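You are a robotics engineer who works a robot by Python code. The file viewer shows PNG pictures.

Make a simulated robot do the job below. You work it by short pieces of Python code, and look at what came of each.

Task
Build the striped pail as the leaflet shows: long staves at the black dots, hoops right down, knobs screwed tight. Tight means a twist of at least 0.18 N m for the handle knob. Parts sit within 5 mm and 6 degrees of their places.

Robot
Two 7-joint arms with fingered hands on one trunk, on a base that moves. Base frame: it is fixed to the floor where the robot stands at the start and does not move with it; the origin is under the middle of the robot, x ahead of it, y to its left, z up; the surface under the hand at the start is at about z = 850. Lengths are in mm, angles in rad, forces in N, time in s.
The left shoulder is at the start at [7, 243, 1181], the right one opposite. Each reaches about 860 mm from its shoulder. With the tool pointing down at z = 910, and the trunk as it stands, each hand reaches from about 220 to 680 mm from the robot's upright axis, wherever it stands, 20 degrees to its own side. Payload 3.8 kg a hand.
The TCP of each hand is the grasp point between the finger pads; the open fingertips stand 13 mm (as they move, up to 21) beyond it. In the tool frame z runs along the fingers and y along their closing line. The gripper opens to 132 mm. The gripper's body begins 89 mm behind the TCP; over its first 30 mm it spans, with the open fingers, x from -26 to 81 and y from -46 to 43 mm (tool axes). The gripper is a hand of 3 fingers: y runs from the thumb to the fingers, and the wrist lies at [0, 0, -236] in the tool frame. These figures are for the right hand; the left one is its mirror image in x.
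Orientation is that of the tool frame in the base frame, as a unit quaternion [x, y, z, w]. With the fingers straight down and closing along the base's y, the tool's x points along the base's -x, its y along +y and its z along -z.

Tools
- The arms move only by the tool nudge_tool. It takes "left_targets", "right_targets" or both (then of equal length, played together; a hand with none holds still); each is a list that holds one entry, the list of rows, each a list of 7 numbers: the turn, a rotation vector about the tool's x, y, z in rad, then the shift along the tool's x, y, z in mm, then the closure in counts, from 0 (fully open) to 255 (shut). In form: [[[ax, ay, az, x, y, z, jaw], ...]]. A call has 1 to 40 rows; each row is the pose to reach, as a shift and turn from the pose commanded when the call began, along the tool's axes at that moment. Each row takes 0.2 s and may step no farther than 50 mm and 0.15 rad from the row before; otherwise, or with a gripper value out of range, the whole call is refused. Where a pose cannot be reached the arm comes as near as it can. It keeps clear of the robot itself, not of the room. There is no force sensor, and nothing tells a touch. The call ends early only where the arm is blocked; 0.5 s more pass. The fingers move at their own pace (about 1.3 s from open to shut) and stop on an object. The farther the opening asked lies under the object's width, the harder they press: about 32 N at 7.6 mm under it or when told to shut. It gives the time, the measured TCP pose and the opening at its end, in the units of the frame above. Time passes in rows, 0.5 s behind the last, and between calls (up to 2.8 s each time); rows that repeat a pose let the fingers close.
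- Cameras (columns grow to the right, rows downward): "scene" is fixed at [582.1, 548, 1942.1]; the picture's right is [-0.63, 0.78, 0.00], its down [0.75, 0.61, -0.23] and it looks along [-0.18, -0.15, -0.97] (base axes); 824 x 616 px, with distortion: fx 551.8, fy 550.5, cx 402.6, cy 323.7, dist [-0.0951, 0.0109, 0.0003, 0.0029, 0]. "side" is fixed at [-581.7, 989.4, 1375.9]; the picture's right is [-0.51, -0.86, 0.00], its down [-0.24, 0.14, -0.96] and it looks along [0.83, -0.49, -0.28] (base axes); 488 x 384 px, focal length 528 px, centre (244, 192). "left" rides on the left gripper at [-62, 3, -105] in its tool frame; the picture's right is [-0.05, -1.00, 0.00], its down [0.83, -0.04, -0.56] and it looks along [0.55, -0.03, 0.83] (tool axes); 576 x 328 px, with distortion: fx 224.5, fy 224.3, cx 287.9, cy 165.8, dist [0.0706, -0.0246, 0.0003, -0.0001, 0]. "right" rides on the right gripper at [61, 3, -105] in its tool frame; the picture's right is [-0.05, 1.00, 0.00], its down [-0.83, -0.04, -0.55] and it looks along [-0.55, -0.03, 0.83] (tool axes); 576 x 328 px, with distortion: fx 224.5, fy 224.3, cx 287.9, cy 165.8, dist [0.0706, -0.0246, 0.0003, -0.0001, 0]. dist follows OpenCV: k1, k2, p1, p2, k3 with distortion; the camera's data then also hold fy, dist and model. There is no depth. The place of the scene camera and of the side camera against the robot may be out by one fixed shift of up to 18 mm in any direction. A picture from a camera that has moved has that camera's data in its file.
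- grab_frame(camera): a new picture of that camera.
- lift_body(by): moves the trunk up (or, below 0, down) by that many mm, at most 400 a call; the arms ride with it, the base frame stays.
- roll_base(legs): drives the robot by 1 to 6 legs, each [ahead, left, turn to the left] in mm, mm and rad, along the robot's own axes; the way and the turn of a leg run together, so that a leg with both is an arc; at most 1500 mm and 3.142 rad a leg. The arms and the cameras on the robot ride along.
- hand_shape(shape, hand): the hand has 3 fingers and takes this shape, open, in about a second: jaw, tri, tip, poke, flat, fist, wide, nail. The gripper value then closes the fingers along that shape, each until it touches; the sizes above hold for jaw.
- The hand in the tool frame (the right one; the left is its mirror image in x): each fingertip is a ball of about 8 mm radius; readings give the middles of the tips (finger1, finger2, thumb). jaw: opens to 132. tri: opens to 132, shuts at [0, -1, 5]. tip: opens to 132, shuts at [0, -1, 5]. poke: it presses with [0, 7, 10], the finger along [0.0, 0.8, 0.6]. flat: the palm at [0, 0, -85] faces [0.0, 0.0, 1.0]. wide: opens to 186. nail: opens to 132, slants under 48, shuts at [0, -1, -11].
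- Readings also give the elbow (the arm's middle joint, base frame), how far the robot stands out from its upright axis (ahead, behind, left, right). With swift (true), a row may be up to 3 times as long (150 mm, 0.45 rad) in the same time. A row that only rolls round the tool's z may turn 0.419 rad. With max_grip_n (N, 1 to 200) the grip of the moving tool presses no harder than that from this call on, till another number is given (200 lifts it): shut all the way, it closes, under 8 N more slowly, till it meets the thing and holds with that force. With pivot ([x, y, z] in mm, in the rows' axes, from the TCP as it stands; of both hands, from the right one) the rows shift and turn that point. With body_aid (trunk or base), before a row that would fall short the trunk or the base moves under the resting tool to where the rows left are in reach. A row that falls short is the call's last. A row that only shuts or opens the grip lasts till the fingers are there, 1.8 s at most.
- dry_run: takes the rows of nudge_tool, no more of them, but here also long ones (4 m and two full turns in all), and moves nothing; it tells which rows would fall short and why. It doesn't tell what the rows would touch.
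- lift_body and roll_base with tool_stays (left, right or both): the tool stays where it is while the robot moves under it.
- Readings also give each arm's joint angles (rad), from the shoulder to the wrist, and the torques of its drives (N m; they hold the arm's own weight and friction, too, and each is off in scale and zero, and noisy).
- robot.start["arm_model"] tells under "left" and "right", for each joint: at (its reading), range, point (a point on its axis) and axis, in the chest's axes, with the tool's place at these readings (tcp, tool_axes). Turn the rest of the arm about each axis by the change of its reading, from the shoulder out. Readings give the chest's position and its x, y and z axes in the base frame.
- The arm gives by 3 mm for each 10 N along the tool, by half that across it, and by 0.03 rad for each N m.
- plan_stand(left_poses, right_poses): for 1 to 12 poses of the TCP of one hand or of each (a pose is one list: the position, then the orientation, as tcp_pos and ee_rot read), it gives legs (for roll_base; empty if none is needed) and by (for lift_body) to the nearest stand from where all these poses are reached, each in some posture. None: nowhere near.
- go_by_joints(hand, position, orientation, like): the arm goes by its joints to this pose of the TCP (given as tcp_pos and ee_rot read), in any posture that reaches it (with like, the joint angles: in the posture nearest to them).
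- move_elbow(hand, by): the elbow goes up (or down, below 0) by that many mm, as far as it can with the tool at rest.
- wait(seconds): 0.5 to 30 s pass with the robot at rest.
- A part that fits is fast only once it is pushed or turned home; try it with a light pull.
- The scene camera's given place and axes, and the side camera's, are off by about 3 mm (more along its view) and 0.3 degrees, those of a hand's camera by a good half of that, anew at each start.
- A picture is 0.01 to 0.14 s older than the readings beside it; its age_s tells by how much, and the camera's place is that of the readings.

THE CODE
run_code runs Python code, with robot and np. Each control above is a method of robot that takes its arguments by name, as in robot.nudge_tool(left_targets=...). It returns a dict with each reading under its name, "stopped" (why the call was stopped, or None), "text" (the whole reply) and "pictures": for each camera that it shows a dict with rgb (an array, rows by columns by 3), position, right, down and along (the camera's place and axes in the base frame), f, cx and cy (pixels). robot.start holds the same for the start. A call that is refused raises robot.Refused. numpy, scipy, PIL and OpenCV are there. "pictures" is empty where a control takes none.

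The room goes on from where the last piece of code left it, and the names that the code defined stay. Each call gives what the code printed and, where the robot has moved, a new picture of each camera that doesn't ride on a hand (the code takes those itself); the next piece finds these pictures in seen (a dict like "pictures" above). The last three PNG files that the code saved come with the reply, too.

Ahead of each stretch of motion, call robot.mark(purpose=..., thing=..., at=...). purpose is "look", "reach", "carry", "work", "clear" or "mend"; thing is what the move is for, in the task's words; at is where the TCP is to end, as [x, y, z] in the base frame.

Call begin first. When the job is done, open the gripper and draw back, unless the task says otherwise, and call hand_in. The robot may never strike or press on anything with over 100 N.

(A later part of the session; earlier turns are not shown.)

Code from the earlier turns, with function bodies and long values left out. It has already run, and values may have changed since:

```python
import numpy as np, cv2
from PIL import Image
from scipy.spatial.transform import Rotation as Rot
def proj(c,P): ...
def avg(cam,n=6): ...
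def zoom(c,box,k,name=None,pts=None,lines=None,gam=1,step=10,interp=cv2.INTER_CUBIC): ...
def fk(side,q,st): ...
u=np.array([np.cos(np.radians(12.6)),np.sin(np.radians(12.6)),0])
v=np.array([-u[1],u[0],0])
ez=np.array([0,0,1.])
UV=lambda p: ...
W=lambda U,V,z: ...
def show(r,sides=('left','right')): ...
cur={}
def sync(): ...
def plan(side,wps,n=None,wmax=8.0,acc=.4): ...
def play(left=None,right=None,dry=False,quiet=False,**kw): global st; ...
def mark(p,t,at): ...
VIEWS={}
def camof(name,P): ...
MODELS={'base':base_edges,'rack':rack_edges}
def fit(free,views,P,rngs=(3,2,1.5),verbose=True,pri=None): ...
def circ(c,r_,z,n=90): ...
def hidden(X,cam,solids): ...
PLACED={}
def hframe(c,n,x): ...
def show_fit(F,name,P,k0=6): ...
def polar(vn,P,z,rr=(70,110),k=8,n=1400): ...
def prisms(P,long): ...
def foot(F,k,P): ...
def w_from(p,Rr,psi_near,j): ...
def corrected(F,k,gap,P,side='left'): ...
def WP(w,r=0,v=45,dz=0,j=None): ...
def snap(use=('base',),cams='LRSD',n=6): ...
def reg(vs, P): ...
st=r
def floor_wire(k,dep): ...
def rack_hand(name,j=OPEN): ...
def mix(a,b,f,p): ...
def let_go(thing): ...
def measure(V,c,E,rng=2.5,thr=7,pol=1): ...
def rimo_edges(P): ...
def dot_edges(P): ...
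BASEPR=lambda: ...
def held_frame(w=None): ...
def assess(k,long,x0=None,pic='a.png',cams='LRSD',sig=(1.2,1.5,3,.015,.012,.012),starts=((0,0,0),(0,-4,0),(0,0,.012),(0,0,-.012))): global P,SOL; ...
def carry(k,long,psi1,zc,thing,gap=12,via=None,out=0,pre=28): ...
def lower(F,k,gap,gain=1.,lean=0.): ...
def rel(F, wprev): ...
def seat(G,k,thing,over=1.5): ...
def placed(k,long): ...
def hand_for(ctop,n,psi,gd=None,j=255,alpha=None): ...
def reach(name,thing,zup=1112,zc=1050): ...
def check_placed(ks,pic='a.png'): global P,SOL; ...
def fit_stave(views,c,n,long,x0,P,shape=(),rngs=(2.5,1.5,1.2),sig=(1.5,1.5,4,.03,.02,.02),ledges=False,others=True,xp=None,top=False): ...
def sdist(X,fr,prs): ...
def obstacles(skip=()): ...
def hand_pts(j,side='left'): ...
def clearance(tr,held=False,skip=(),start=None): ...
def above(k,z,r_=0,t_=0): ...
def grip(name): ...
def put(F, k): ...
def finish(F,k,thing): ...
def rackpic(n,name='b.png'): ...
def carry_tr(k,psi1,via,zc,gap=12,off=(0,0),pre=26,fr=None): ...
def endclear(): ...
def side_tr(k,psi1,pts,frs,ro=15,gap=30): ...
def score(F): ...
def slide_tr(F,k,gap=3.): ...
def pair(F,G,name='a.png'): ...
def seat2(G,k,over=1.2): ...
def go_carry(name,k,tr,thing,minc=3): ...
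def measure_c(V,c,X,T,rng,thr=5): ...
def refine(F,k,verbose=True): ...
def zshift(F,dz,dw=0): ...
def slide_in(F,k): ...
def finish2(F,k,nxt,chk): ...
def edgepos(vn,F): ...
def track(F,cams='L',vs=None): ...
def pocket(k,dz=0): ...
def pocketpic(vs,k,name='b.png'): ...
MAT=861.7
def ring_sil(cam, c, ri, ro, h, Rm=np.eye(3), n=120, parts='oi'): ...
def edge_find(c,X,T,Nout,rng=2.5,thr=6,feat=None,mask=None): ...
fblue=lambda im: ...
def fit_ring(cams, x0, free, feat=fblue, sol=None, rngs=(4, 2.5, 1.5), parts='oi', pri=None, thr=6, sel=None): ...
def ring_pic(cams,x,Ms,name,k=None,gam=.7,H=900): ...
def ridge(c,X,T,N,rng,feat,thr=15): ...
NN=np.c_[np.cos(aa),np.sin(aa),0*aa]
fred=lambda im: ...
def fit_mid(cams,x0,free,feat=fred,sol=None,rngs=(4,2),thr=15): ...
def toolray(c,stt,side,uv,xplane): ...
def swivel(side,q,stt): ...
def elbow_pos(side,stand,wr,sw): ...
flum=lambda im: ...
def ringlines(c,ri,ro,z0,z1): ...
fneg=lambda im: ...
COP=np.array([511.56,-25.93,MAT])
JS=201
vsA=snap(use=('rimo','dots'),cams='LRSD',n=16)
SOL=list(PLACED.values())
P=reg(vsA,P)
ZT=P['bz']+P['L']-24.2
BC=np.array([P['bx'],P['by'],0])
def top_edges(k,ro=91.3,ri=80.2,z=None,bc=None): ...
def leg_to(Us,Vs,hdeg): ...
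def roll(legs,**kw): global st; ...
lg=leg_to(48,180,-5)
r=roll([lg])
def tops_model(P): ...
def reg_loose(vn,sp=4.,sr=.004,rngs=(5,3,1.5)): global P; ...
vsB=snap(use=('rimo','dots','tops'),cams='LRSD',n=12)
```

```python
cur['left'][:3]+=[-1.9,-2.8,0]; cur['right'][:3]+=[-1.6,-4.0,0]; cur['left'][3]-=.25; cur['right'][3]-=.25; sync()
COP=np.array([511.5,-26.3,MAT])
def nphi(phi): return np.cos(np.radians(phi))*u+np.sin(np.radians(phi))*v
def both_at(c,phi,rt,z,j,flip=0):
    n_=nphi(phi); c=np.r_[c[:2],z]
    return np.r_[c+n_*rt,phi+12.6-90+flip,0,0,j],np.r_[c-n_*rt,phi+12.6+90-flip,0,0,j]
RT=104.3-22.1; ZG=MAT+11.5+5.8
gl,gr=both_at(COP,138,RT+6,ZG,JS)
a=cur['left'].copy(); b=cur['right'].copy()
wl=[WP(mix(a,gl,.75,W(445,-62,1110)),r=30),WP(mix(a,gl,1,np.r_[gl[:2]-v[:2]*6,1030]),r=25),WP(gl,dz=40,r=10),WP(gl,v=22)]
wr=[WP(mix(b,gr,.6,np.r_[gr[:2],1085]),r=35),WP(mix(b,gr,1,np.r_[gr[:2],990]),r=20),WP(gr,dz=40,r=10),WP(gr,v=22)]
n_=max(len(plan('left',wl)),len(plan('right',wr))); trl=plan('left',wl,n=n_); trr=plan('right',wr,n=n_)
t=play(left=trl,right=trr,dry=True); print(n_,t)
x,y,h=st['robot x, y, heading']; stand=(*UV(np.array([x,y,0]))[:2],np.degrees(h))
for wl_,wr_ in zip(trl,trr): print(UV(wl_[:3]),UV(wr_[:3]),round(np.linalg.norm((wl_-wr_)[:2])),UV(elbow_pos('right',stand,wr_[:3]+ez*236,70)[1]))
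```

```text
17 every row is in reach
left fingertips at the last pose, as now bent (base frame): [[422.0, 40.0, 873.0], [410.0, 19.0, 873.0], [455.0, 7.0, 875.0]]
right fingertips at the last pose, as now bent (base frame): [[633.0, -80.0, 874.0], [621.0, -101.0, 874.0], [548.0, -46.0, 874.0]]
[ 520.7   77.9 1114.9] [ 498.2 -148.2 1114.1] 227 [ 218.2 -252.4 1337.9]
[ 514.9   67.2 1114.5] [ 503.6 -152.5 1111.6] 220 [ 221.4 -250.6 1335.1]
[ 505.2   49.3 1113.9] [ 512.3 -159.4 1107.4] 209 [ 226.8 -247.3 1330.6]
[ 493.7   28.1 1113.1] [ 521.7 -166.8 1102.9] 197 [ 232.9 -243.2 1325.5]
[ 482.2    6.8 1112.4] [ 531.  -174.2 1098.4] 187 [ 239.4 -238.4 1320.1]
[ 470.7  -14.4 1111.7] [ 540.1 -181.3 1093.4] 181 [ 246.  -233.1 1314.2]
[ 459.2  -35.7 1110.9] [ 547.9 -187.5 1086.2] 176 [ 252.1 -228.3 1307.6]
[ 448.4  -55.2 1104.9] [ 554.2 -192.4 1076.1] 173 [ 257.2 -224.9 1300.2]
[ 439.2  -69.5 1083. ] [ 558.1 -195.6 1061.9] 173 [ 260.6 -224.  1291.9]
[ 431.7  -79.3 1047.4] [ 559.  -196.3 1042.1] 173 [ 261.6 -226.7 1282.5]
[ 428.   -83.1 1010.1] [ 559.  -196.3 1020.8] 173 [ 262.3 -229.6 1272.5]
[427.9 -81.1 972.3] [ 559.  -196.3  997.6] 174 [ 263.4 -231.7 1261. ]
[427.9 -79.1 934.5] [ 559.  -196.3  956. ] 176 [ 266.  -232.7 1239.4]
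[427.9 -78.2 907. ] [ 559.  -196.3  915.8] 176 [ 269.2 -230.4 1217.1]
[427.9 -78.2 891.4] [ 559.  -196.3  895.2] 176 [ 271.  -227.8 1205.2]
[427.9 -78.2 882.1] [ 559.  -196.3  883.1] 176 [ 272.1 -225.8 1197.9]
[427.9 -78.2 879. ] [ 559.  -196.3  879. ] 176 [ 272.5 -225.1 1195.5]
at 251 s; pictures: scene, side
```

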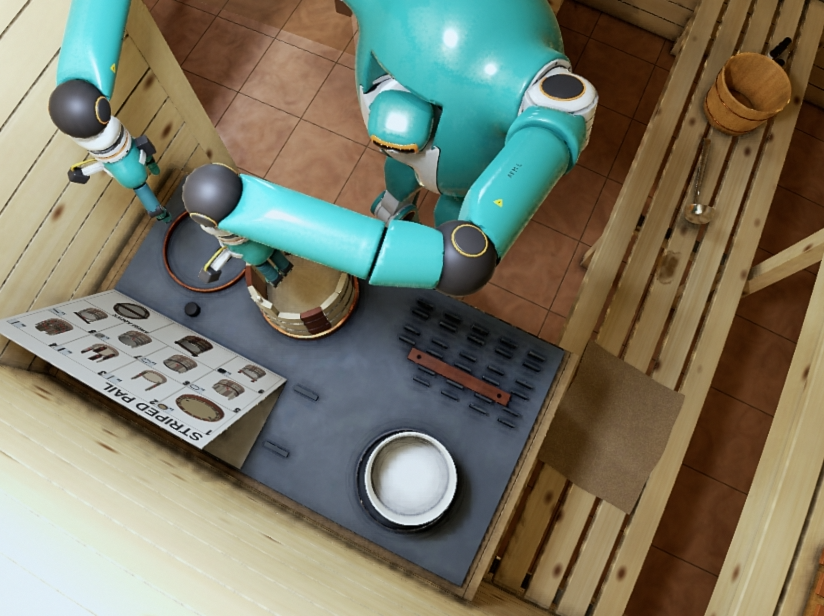

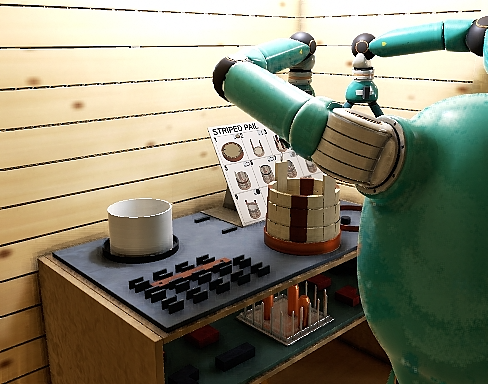

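```python
mark('reach','copper hoop',gr); play(left=trl,right=trr)
def tips(side):
    Rr=Rot.from_quat(st[side+'_ee_rot']); return np.array(st[side+'_tcp_pos'])+Rr.apply(np.array(st[side+'_fingertips']))
def tq(n=1): return {s:np.array(st[s+'_joint torques']) for s in('left','right')}
for s in('left','right'): T_=tips(s); print(s,st[s+'_fingertips'],'r',np.linalg.norm((T_-COP)[:,:2],axis=1).round(1),'h',(T_[:,2]-MAT).round(1),st[s+'_joint torques'])
TQ0=tq(); ST0=st
def handpics(name,lines=None,k=2.5,box=(0,0,576,328),vs=None,n=8,gam=1):
    cs_=[camof(n_,P) for n_ in vs[:2]] if vs else [avg('left',n),avg('right',n)]
    Image.fromarray(np.vstack([zoom(c,box,k,lines=lines,step=50,gam=gam) for c in cs_])).save(name)
vs=snap(use=(),cams='LR',n=8); handpics('a.png',[circ(COP,95.5,877.7)],vs=vs)
```

```text
17 rows
t 255.2 stopped None base [8.0, 184.3, -0.082] chest [-12.4, 188.2, 1182.9]
left UV [428.2 -79.  878.6] err [ 0.4 -0.7 -0.4] rot [ 0.12 -0.2  -0.09] open 27.3 elbow [ 404.7  213.6 1183.5] q [1.712, 0.11, -1.518, 1.068, -1.492, 1.34, 0.857]
right UV [ 558.6 -195.7  878.5] err [-0.5  0.5 -0.5] rot [-0.18 -0.37 -0.34] open 27.8 elbow [ 272.9 -220.9 1207.6] q [1.658, 0.675, -1.801, 0.925, -1.185, 1.206, -2.204]
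left [[-12.3, 22.2, 6.7], [12.2, 22.1, 5.8], [0.3, -24.0, 4.2]] r [110.3 110.3  63.5] h [10.2 11.  12.7] [15.86, 4.83, 4.69, -1.12, -0.08, -0.11, -0.11]
right [[11.8, 21.7, 5.0], [-11.6, 22.3, 4.9], [-0.1, -22.4, 4.3]] r [109.9 110.4  65.1] h [12.  12.1 12.3] [19.5, 5.9, 5.12, -2.96, 0.04, -0.08, 0.12]
at 255 s; pictures: scene, side, a.png
```

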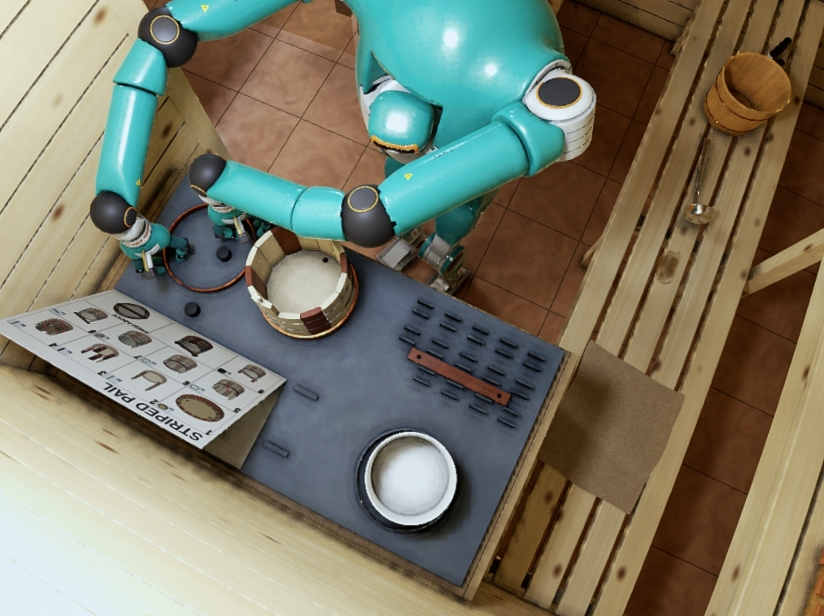

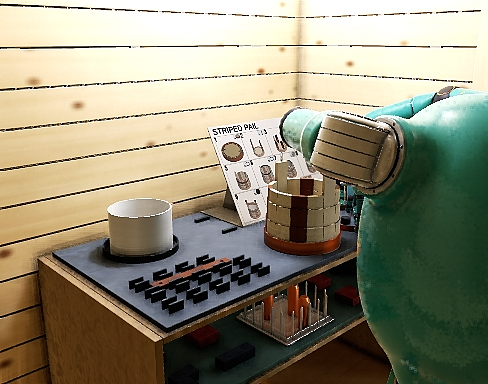

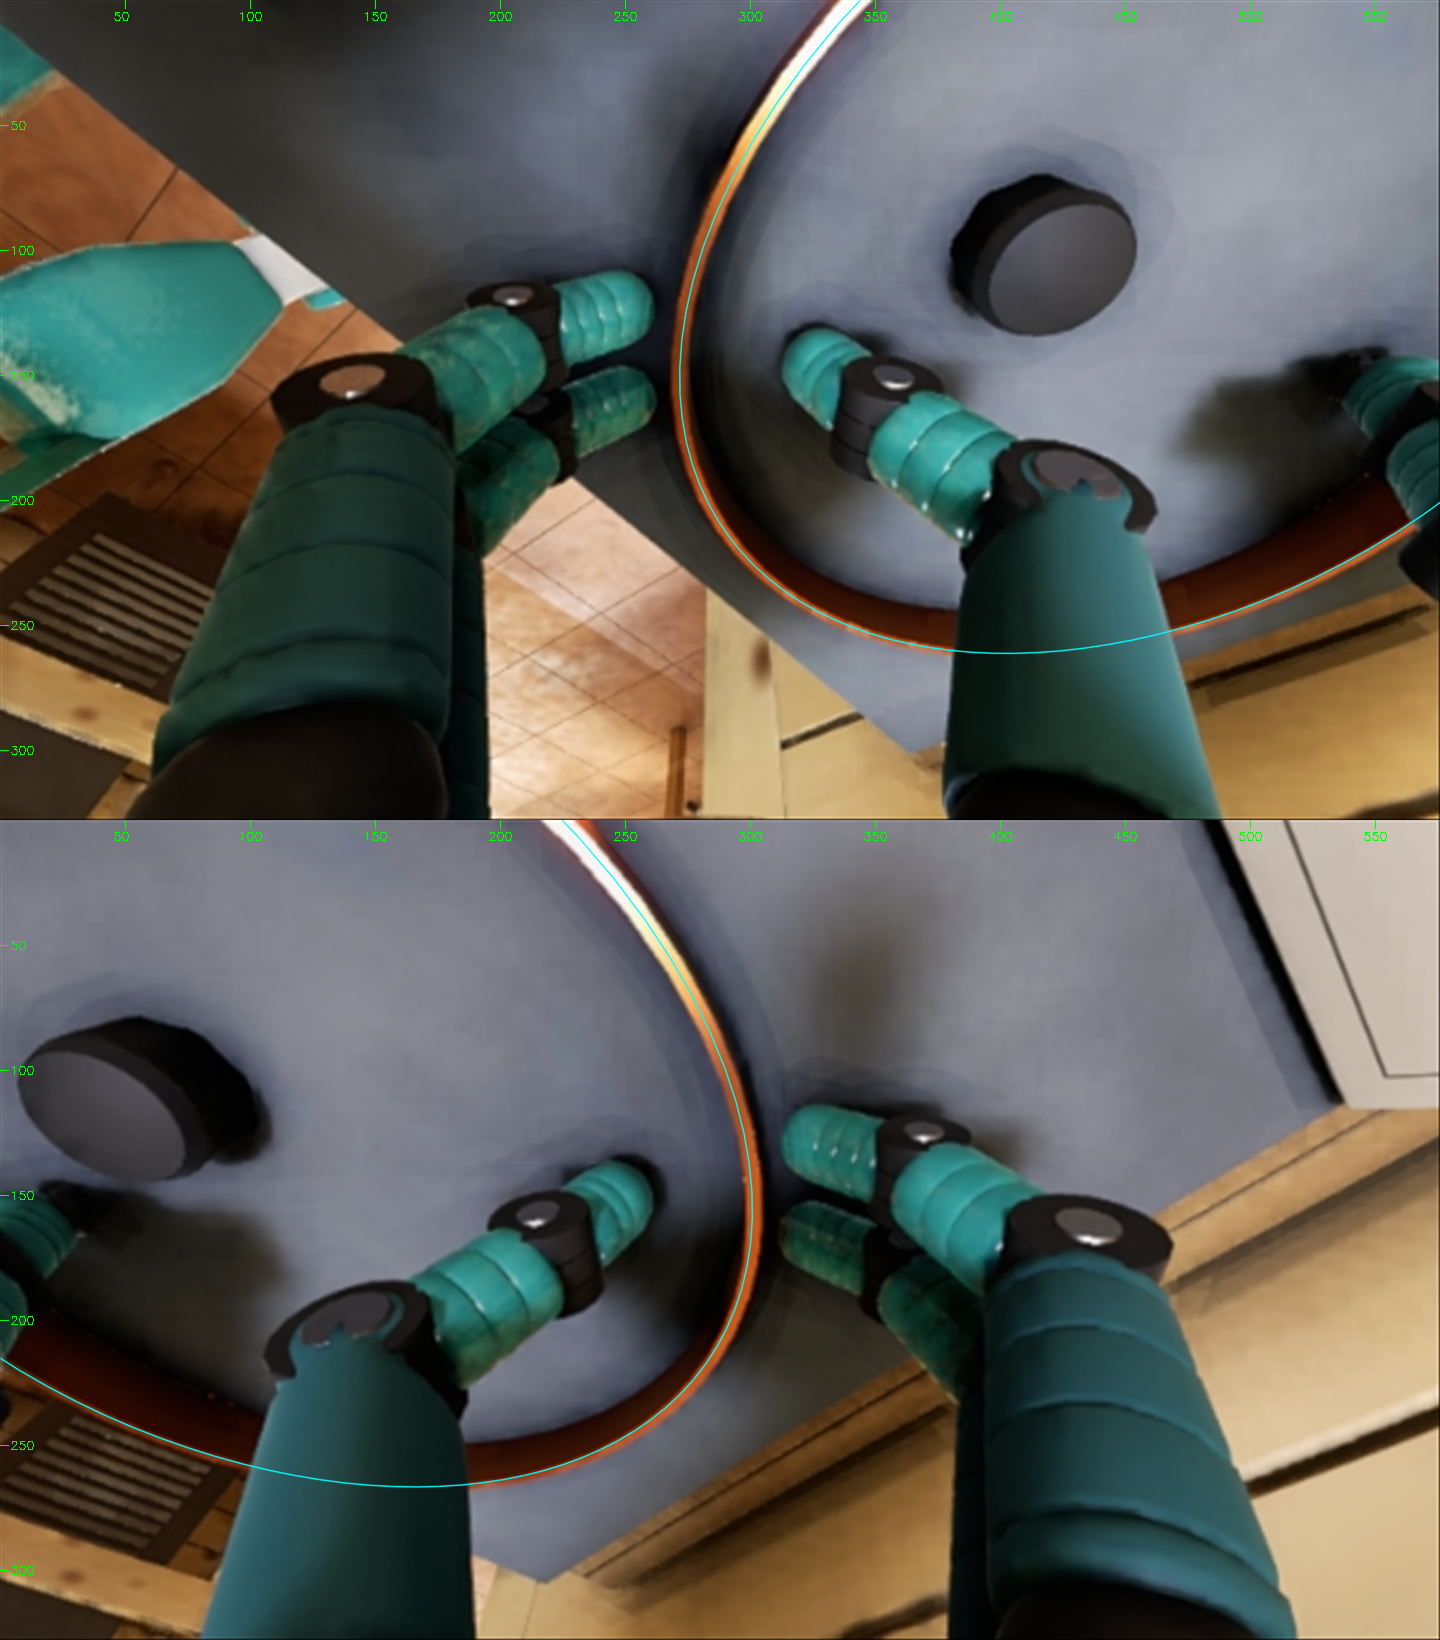

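```python
def jac(side,stt):
    q=np.array(stt[side+'_joint angles']); p0,R0,_=fk(side,q,stt); J=np.zeros((6,7))
    for i in range(7):
        d=q.copy(); d[i]+=1e-5; p,Rr,_=fk(side,d,stt); J[:3,i]=(p-p0)/1e-2; J[3:,i]=Rot.from_matrix(Rr@R0.T).as_rotvec()/1e-5
    return J
def force(side,s0,s1=None):
    # force that the hand exerts, from the change of the drive torques
    s1=s1 or st; dt=np.array(s1[side+'_joint torques'])-np.array(s0[side+'_joint torques']); w=1/np.array([.6,.6,.5,.35,.15,.12,.1])
    return np.linalg.lstsq(jac(side,s1)[:3].T*w[:,None],dt*w,rcond=None)[0]
SQ=4.
gl,gr=both_at(COP,138,RT+.5-SQ,ZG+.3,JS)
def lin(side,w,fr): a=cur[side].copy(); return np.array([a+(w-a)*f for f in fr])
mark('reach','copper hoop',gr); play(left=lin('left',gl,(.4,.75,1)),right=lin('right',gr,(.4,.75,1)))
def holdinfo(c=None):
    for s in('left','right'):
        T_=tips(s); print(s,st[s+'_fingertips'],'z',T_[:,2].round(1),'F',UV(force(s,ST0)))
    print('tip span',np.linalg.norm(tips('left')[:2].mean(0)-tips('right')[:2].mean(0)).round(1))
holdinfo(); vs=snap(use=(),cams='LR',n=8); handpics('a.png',[circ(COP,95.5,877.7)],vs=vs,box=(150,60,450,230),k=4)
```

```text
3 rows
t 256.2 stopped None base [8.0, 184.3, -0.082] chest [-12.4, 188.3, 1182.9]
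left UV [435.3 -83.3 879.2] err [ 0.1  1.4 -0.1] rot [ 0.12 -0.2  -0.34] open 28.4 elbow [ 401.1  206.2 1175.4] q [1.714, 0.082, -1.511, 1.0, -1.484, 1.349, 0.813]
right UV [ 550.9 -189.4  878.5] err [-1.1  0.2 -0.8] rot [-0.26 -0.68 -0.34] open 29.0 elbow [ 271.7 -227.7 1212.5] q [1.669, 0.698, -1.806, 0.991, -1.197, 1.189, -2.161]
left [[-12.8, 24.3, 6.4], [12.4, 25.1, 6.3], [0.3, -24.0, 4.2]] z [872.8 872.8 875. ] F [ 2.2 -2.2  0.5]
right [[11.8, 23.8, 6.2], [-11.7, 23.9, 5.9], [-0.1, -22.4, 4.3]] z [872.6 872.9 873.9] F [-2.7  2.   1.6]
tip span 205.6
at 256 s; pictures: scene, side, a.png
```

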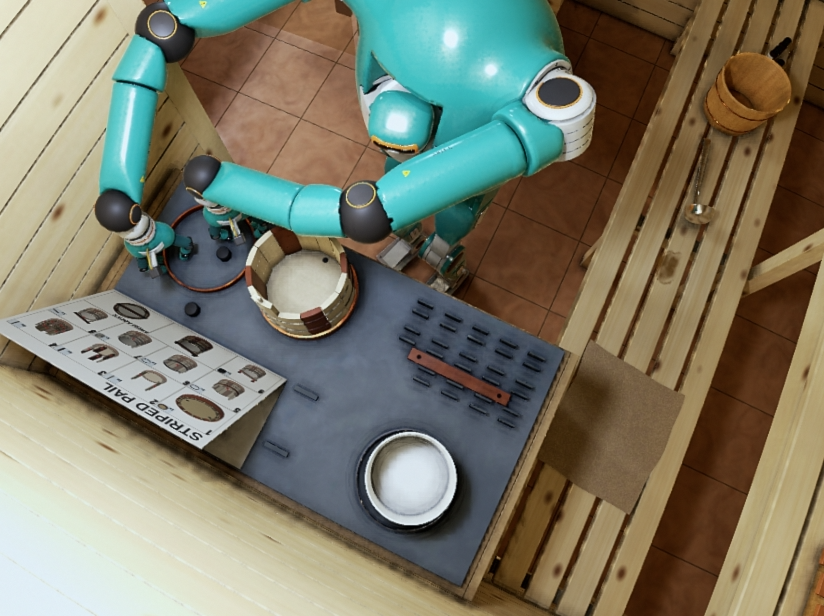

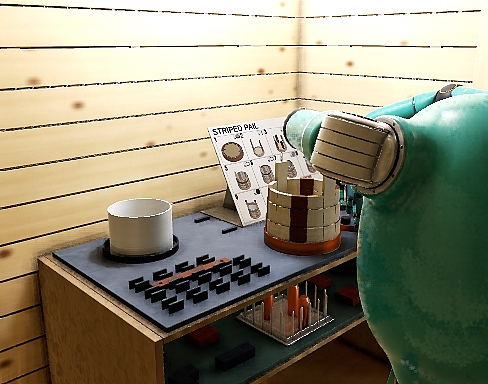

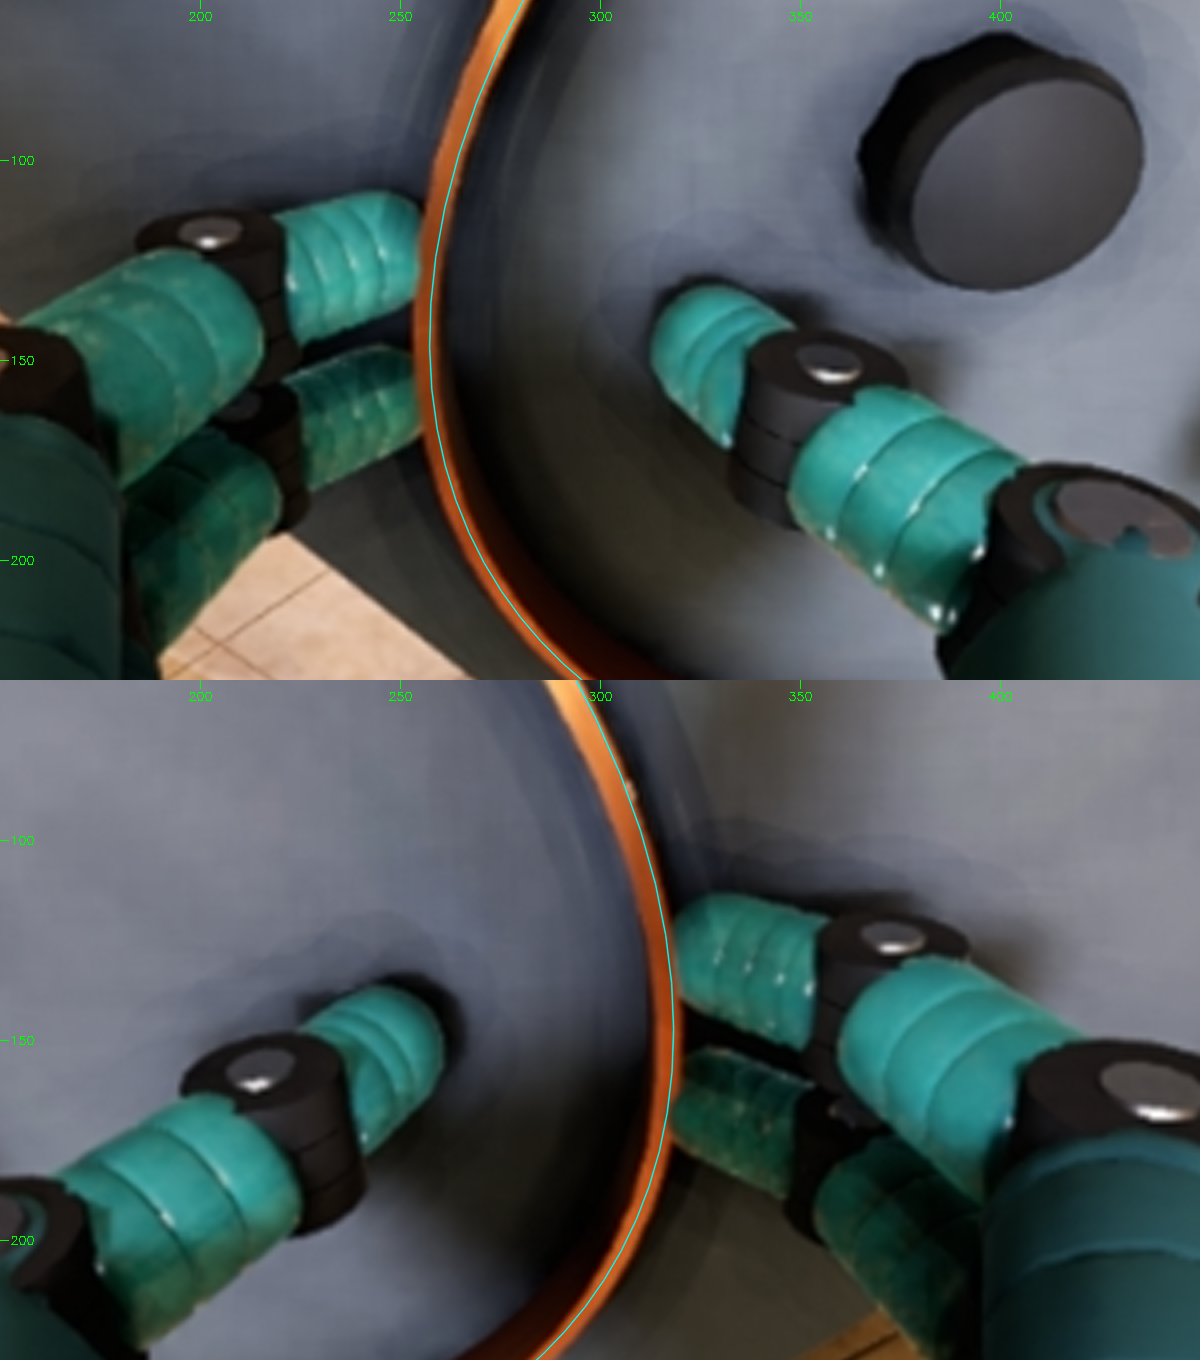

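```python
SQ=8.
g1=both_at(COP,138,RT+.5-SQ,ZG+1.3,JS); g2=both_at(COP,138,RT+.5-SQ,ZG+32,JS)
trs=[np.r_[lin(s,g1[i],(.5,1)),[g1[i]+(g2[i]-g1[i])*f for f in(.1,.4,.8,1)]] for i,s in enumerate(('left','right'))]
mark('carry','copper hoop',np.r_[BC[:2]-nphi(85.5)[:2]*75,950]); play(left=trs[0],right=trs[1])
holdinfo(); vs=snap(use=(),cams='LRS',n=8)
for n_ in vs: x,_=fit_mid([camof(n_,P)],[*COP[:2],877.7+31,95.5,0,0],[0,1,2,4,5] if n_[0]!='S' else [0,1],sol=SOL)
x,_=fit_mid([camof(n_,P) for n_ in vs],[*COP[:2],877.7+31,95.5,0,0],[0,1,2,4,5],sol=SOL)
handpics('a.png',[circ(x,95.5,x[2])],vs=vs)
```

```text
6 rows
t 257.9 stopped None base [8.0, 184.3, -0.082] chest [-12.2, 188.2, 1182.9]
left UV [435.1 -83.7 909.8] err [-3.5  2.8 -1.2] rot [ 0.3   0.17 -0.19] open 28.6 elbow [ 398.8  206.  1198.1] q [1.759, 0.105, -1.482, 1.018, -1.452, 1.395, 0.815]
right UV [ 550.2 -190.2  911.4] err [ 1.8 -2.6  0.4] rot [-0.15 -0.88 -0.03] open 28.1 elbow [ 263.  -231.3 1234.3] q [1.717, 0.742, -1.792, 1.044, -1.194, 1.229, -2.147]
left [[-12.8, 24.3, 6.4], [12.4, 25.1, 6.3], [0.3, -24.0, 4.2]] z [903.6 903.6 905.5] F [ 8.1 -7.1  1.9]
right [[11.8, 23.8, 6.2], [-12.1, 22.3, 5.2], [-0.1, -22.4, 4.3]] z [905.6 906.5 906.8] F [-8.7  7.3  2.4]
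tip span 204.6
[511.33 -25.55 911.09  95.5   -0.32  -0.22] [ 493.4 -136.5  911.1] [(41, 0.08)]
[509.83 -26.6  910.35  95.5   -0.27  -0.47] [ 491.8 -137.2  910.3] [(39, 0.05)]
[510.47 -26.59 908.7   95.5    0.     0.  ] [ 492.4 -137.3  908.7] [(58, 0.16)]
[510.81 -25.85 910.51  95.5   -0.58  -0.33] [ 492.9 -136.7  910.5] [(41, 0.12), (36, 0.13), (55, 0.1)]
at 258 s; pictures: scene, side, a.png
```

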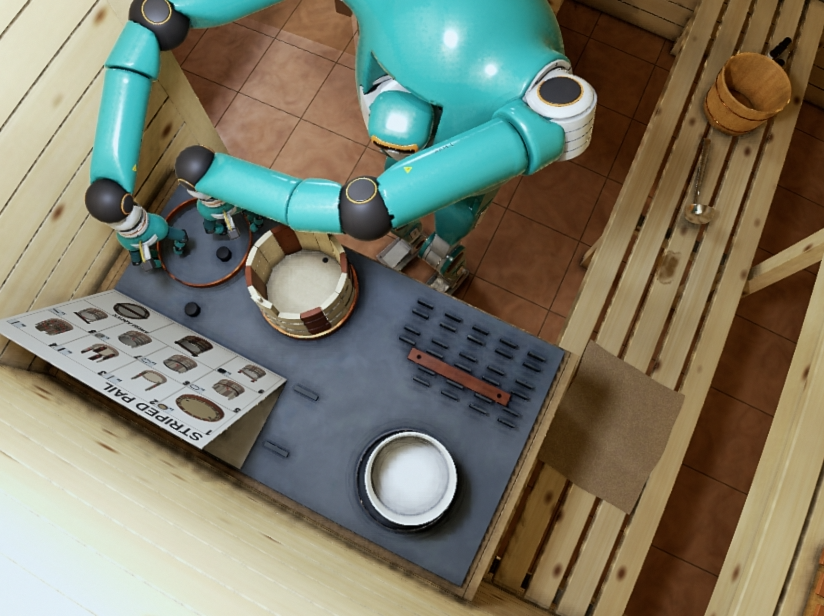

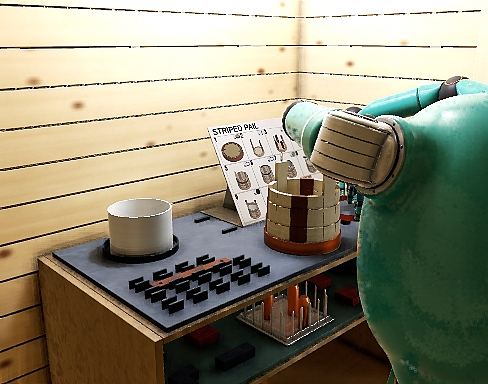

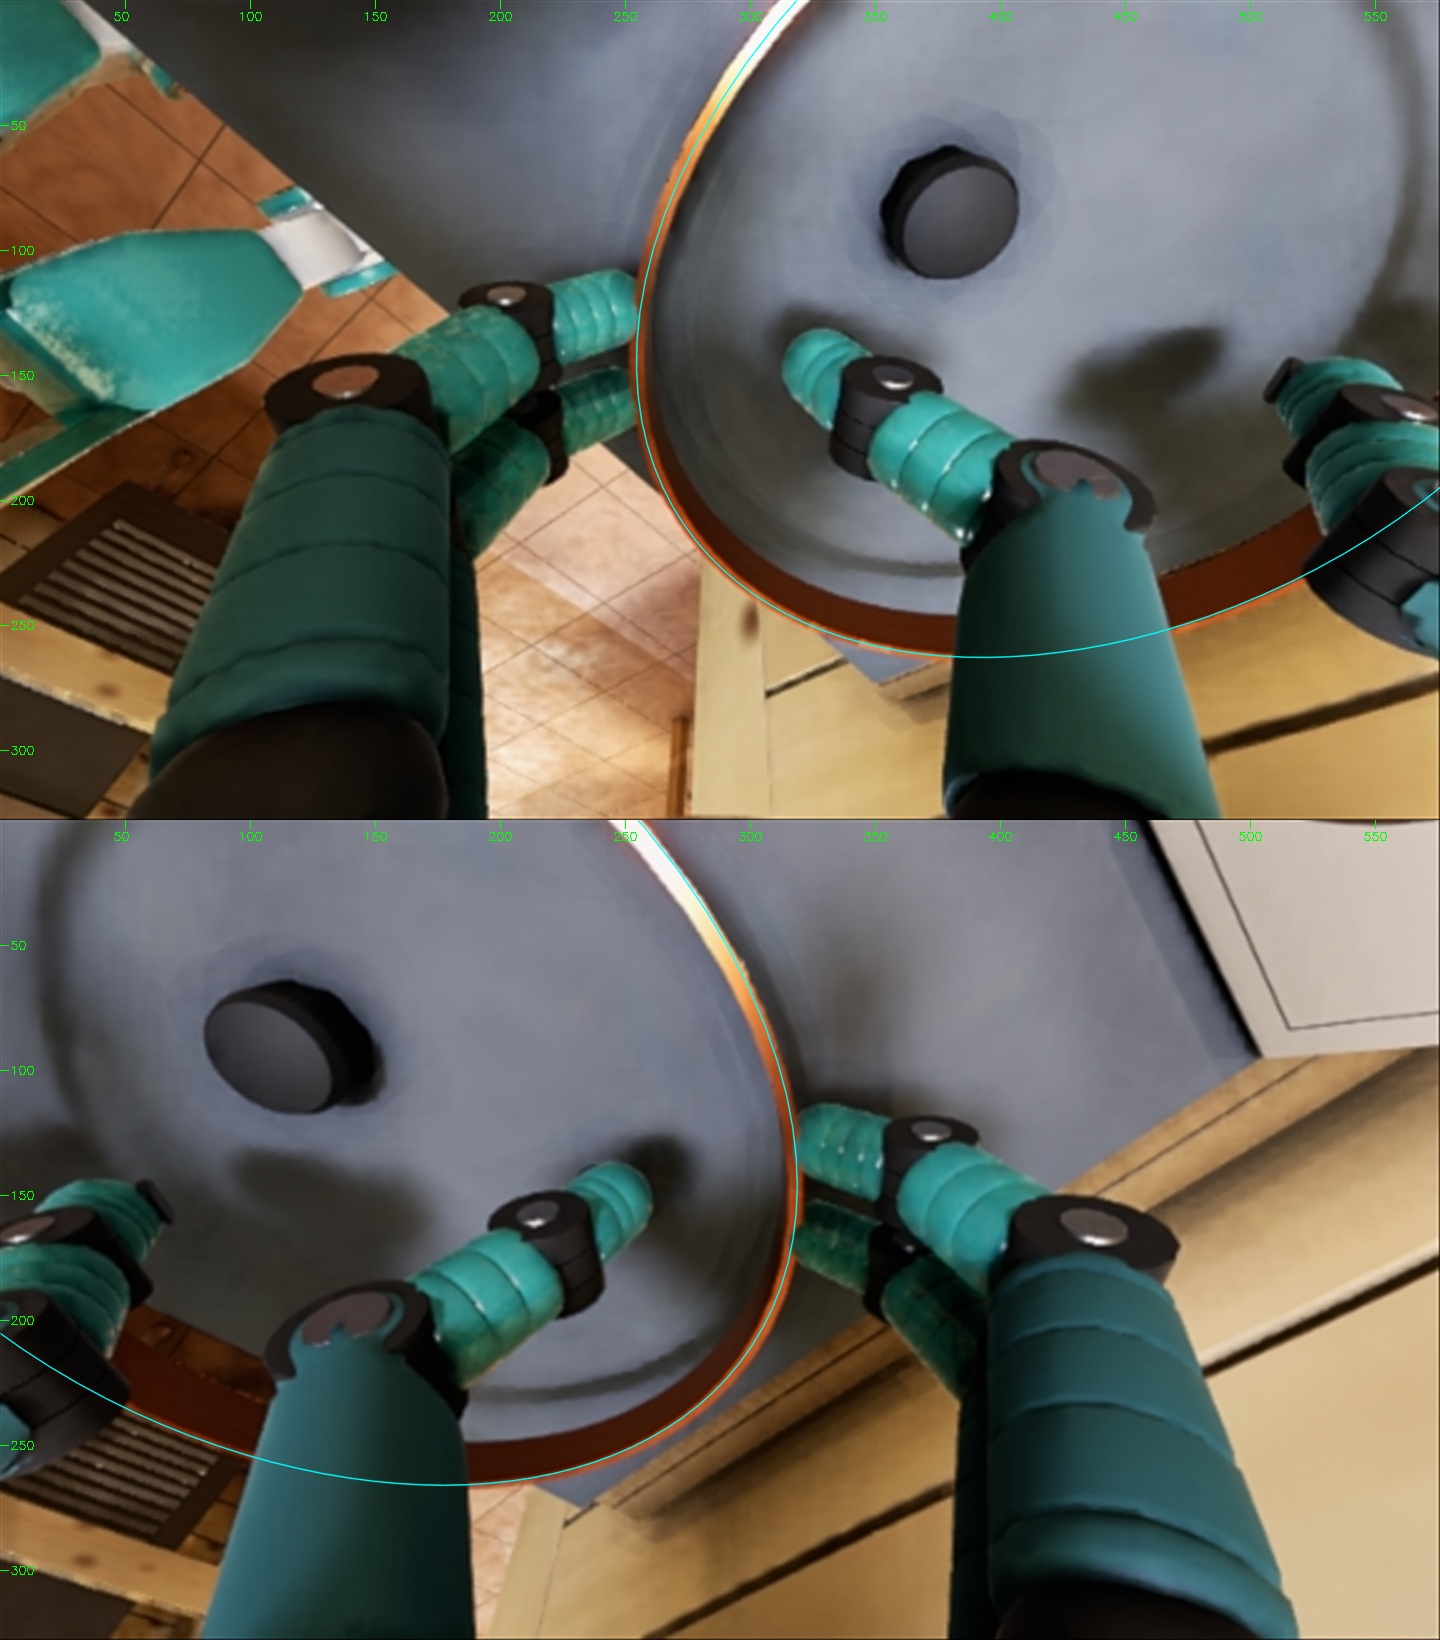

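```python
HOLD=dict(rt=RT+.5-SQ,j=JS,flip=0); cur_ring=np.r_[COP[:2],ZG+32,138.,0,0,0]
def ring_hands(w):
    # w = x,y,z(tcp),phi,tiltx,tilty of the pair
    l,r_=both_at(w,w[3],HOLD['rt'],w[2],HOLD['j'],HOLD['flip']); Rt=Rot.from_rotvec(np.radians([w[4],w[5],0])); out=[]
    for h in(l,r_): h=h.copy(); h[:3]=w[:3]+Rt.apply(h[:3]-w[:3]); h[4:6]=w[4:6]; out.append(h)
    return out
def ring_plan(wps,**kw):
    cur['ring']=cur_ring; 
    try: return plan('ring',wps,**kw)
    finally: del cur['ring']
def ring_play(tr,dry=False,**kw):
    global cur_ring
    H=[ring_hands(w) for w in tr]; r=play(left=np.array([h[0] for h in H]),right=np.array([h[1] for h in H]),dry=dry,**kw)
    if not dry: cur_ring=np.array(tr[-1]).copy()
    return r
def rw(p,z,phi,r=0,v=32,tilt=(0,0)): return dict(w=np.r_[p[:2],z,phi,tilt,0].astype(float),r=r,v=v)
PH=85.5
tr=ring_plan([rw(COP,1120,132,r=48),rw(BC,1120,PH,r=14),rw(BC,1092,PH,v=16)],wmax=6)
print(len(tr),ring_play(tr,dry=True))
for w in tr: print(UV(w[:3]),w[3].round())
```

```text
18 every row is in reach
left fingertips at the last pose, as now bent (base frame): [[453.0, 301.0, 1087.0], [429.0, 298.0, 1087.0], [448.0, 253.0, 1089.0]]
right fingertips at the last pose, as now bent (base frame): [[479.0, 106.0, 1085.0], [455.0, 103.0, 1086.0], [461.0, 151.0, 1087.0]]
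[ 493.4 -137.2  917.1] 138.0
[ 493.4 -137.2  935.4] 137.0
[ 493.4 -137.2  964.8] 136.0
[ 493.4 -137.2  996.1] 136.0
[ 493.4 -137.2 1027.3] 135.0
[ 493.4 -137.2 1058.6] 134.0
[ 493.4 -135.2 1089.7] 132.0
[ 492.9 -117.1 1114. ] 128.0
[ 492.2  -88.5 1120. ] 122.0
[ 491.4  -59.1 1120. ] 116.0
[ 490.6  -29.6 1120. ] 111.0
[ 489.8   -0.1 1120. ] 105.0
[ 489.    29.3 1120. ] 99.0
[ 488.2   58.8 1120. ] 93.0
[ 487.5   88.1 1119.3] 87.0
[ 487.2   96.5 1104.2] 86.0
[ 487.2   96.5 1095.1] 86.0
[ 487.2   96.5 1092. ] 86.0
at 258 s; pictures: scene, side
```

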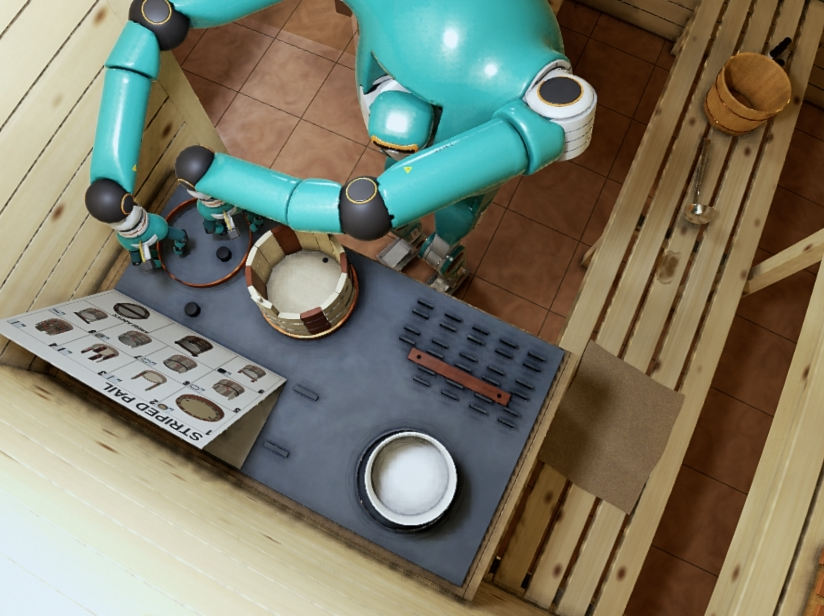

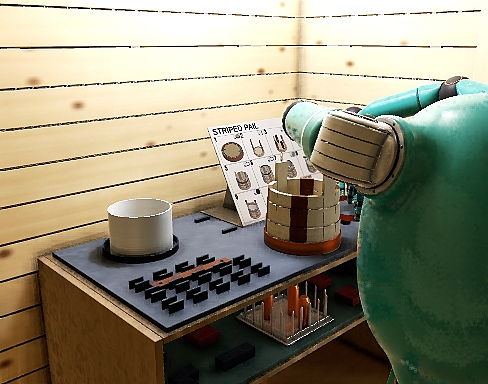

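```python
ring_play(tr); holdinfo()
def ring_sol(x,ri,ro):
    Rm=Rot.from_rotvec([np.radians(x[4]),np.radians(x[5]),0]).as_matrix(); out=[]
    for a in np.radians(np.arange(0,360,10.)):
        n=Rm@np.array([np.cos(a),np.sin(a),0]); t=Rm@np.array([-np.sin(a),np.cos(a),0])
        out.append(((x[:3],np.c_[n,t,-Rm[:,2]]),[(np.array([(ri-1.5,-9),(ro+1.5,-9),(ro+1.5,9),(ri-1.5,9)]),-1,17)]))
    return out
def see_ring(x0,rm=95.5,feat=fred,pic='a.png',cams='LRS',use=('rimo','dots','tops'),thr=15,freeb=False):
    global P,SOL
    vs=snap(use=use,cams=cams,n=10); x=np.array(x0,float)
    SOL=list(PLACED.values())+ring_sol(x,rm-2.5,rm+2.5)+EXTRA
    if 'S' in cams:
        Q=fit(['bx','by','NOVIEW'],[n_ for n_ in vs if n_[0]=='S'],P,rngs=(2,1.2),verbose=False); print('base by scene',np.round([Q[k]-P[k] for k in('bx','by')],2))
    for n_ in vs:
        if n_[0] in 'LR':
            free=['v%s_%d'%(n_,i) for i in range(6)]
            for k in free: P.setdefault(k,0.)
            P=fit(free+['NOVIEW'],[n_],P,rngs=(3,2,1.2),pri={k:(0,1. if i<3 else .0015) for i,k in enumerate(free)},verbose=False); print(n_,[round(float(P[k]*(1 if i<3 else 1000)),1) for i,k in enumerate(free)])
    cs_=[camof(n_,P) for n_ in vs]; sol=list(PLACED.values())+EXTRA
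    x,Ms=fit_mid(cs_,x,[0,1,2,4,5],feat=feat,sol=sol,rngs=(4,2,1.5),thr=thr)
    for c in cs_: y,_=fit_mid([c],x,[0,1],feat=feat,sol=sol,rngs=(1.5,),thr=thr); print('   off',UV(y[:3]-[P['bx'],P['by'],0]))
    print('ring off (U,V)',UV(x[:3]-[P['bx'],P['by'],0]),'bottom z',round(x[2]-16,1),'tilt about U,V',np.round([np.r_[x[4:6],0]@u,np.r_[x[4:6],0]@v],2))
    if pic:
        Rm=Rot.from_rotvec([np.radians(x[4]),np.radians(x[5]),0]).as_matrix(); ln=[x[:3]+np.r_[NN,NN[:1]]@Rm.T*rm]
        Image.fromarray(np.vstack([zoom(c,(0,0,576,328),2.6,lines=ln,step=50) for c in cs_[:2]])).save(pic)
    return x,vs
EXTRA=[]
xr,vs=see_ring([*BC[:2],1091.5,95.5,0,0])
```

```text
18 rows
t 262.0 stopped None base [8.0, 184.3, -0.082] chest [-14.1, 189.9, 1185.4]
left UV [ 494.2  177.1 1091.5] err [-0.2  6.2 -0.5] rot [ 0.69 -0.07  0.28] open 27.0 elbow [ 446.4  464.8 1280.9] q [1.742, 0.974, -1.173, 1.775, -1.314, 1.719, -0.138]
right UV [ 481.2   17.4 1089.8] err [ 0.8 -4.6 -2.2] rot [-0.54 -0.5  -0.08] open 27.3 elbow [ 246.4 -158.  1384.9] q [2.222, 0.674, -1.833, 1.468, -0.935, 1.321, -0.745]
left [[-11.7, 21.0, 4.7], [12.1, 22.6, 4.2], [0.3, -24.0, 4.2]] z [1087.1 1087.5 1087. ] F [ -0.3 -12.6   1.2]
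right [[12.4, 21.9, 4.9], [-12.1, 20.5, 5.4], [-0.1, -22.4, 4.3]] z [1085.2 1084.5 1085.3] F [ 1.4 12.  -0.8]
tip span 203.3
base by scene [-0.19 -0.19]
L88 [0.3, 0.4, -0.7, -0.5, -0.8, -0.0]
R88 [0.5, 1.0, -0.2, -1.3, -1.5, -0.7]
[ 454.2   201.59 1088.9    95.5     2.23    0.81] [ 487.2   97.7 1088.9] [(7, 0.17), (5, 0.08), (54, 0.1)]
[ 454.28  201.64 1088.9    95.5     2.23    0.81] [ 487.3   97.7 1088.9] [(7, 0.27)]
   off [   0.1    1.2 1088.9]
[ 454.86  201.84 1088.9    95.5     2.23    0.81] [ 487.9   97.8 1088.9] [(5, 0.12)]
   off [   0.7    1.3 1088.9]
[ 454.16  201.6  1088.9    95.5     2.23    0.81] [ 487.2   97.7 1088.9] [(54, 0.11)]
   off [  -0.     1.2 1088.9]
ring off (U,V) [  -0.     1.2 1088.9] bottom z 1072.9 tilt about U,V [2.36 0.3 ]
at 262 s; pictures: scene, side, a.png
```

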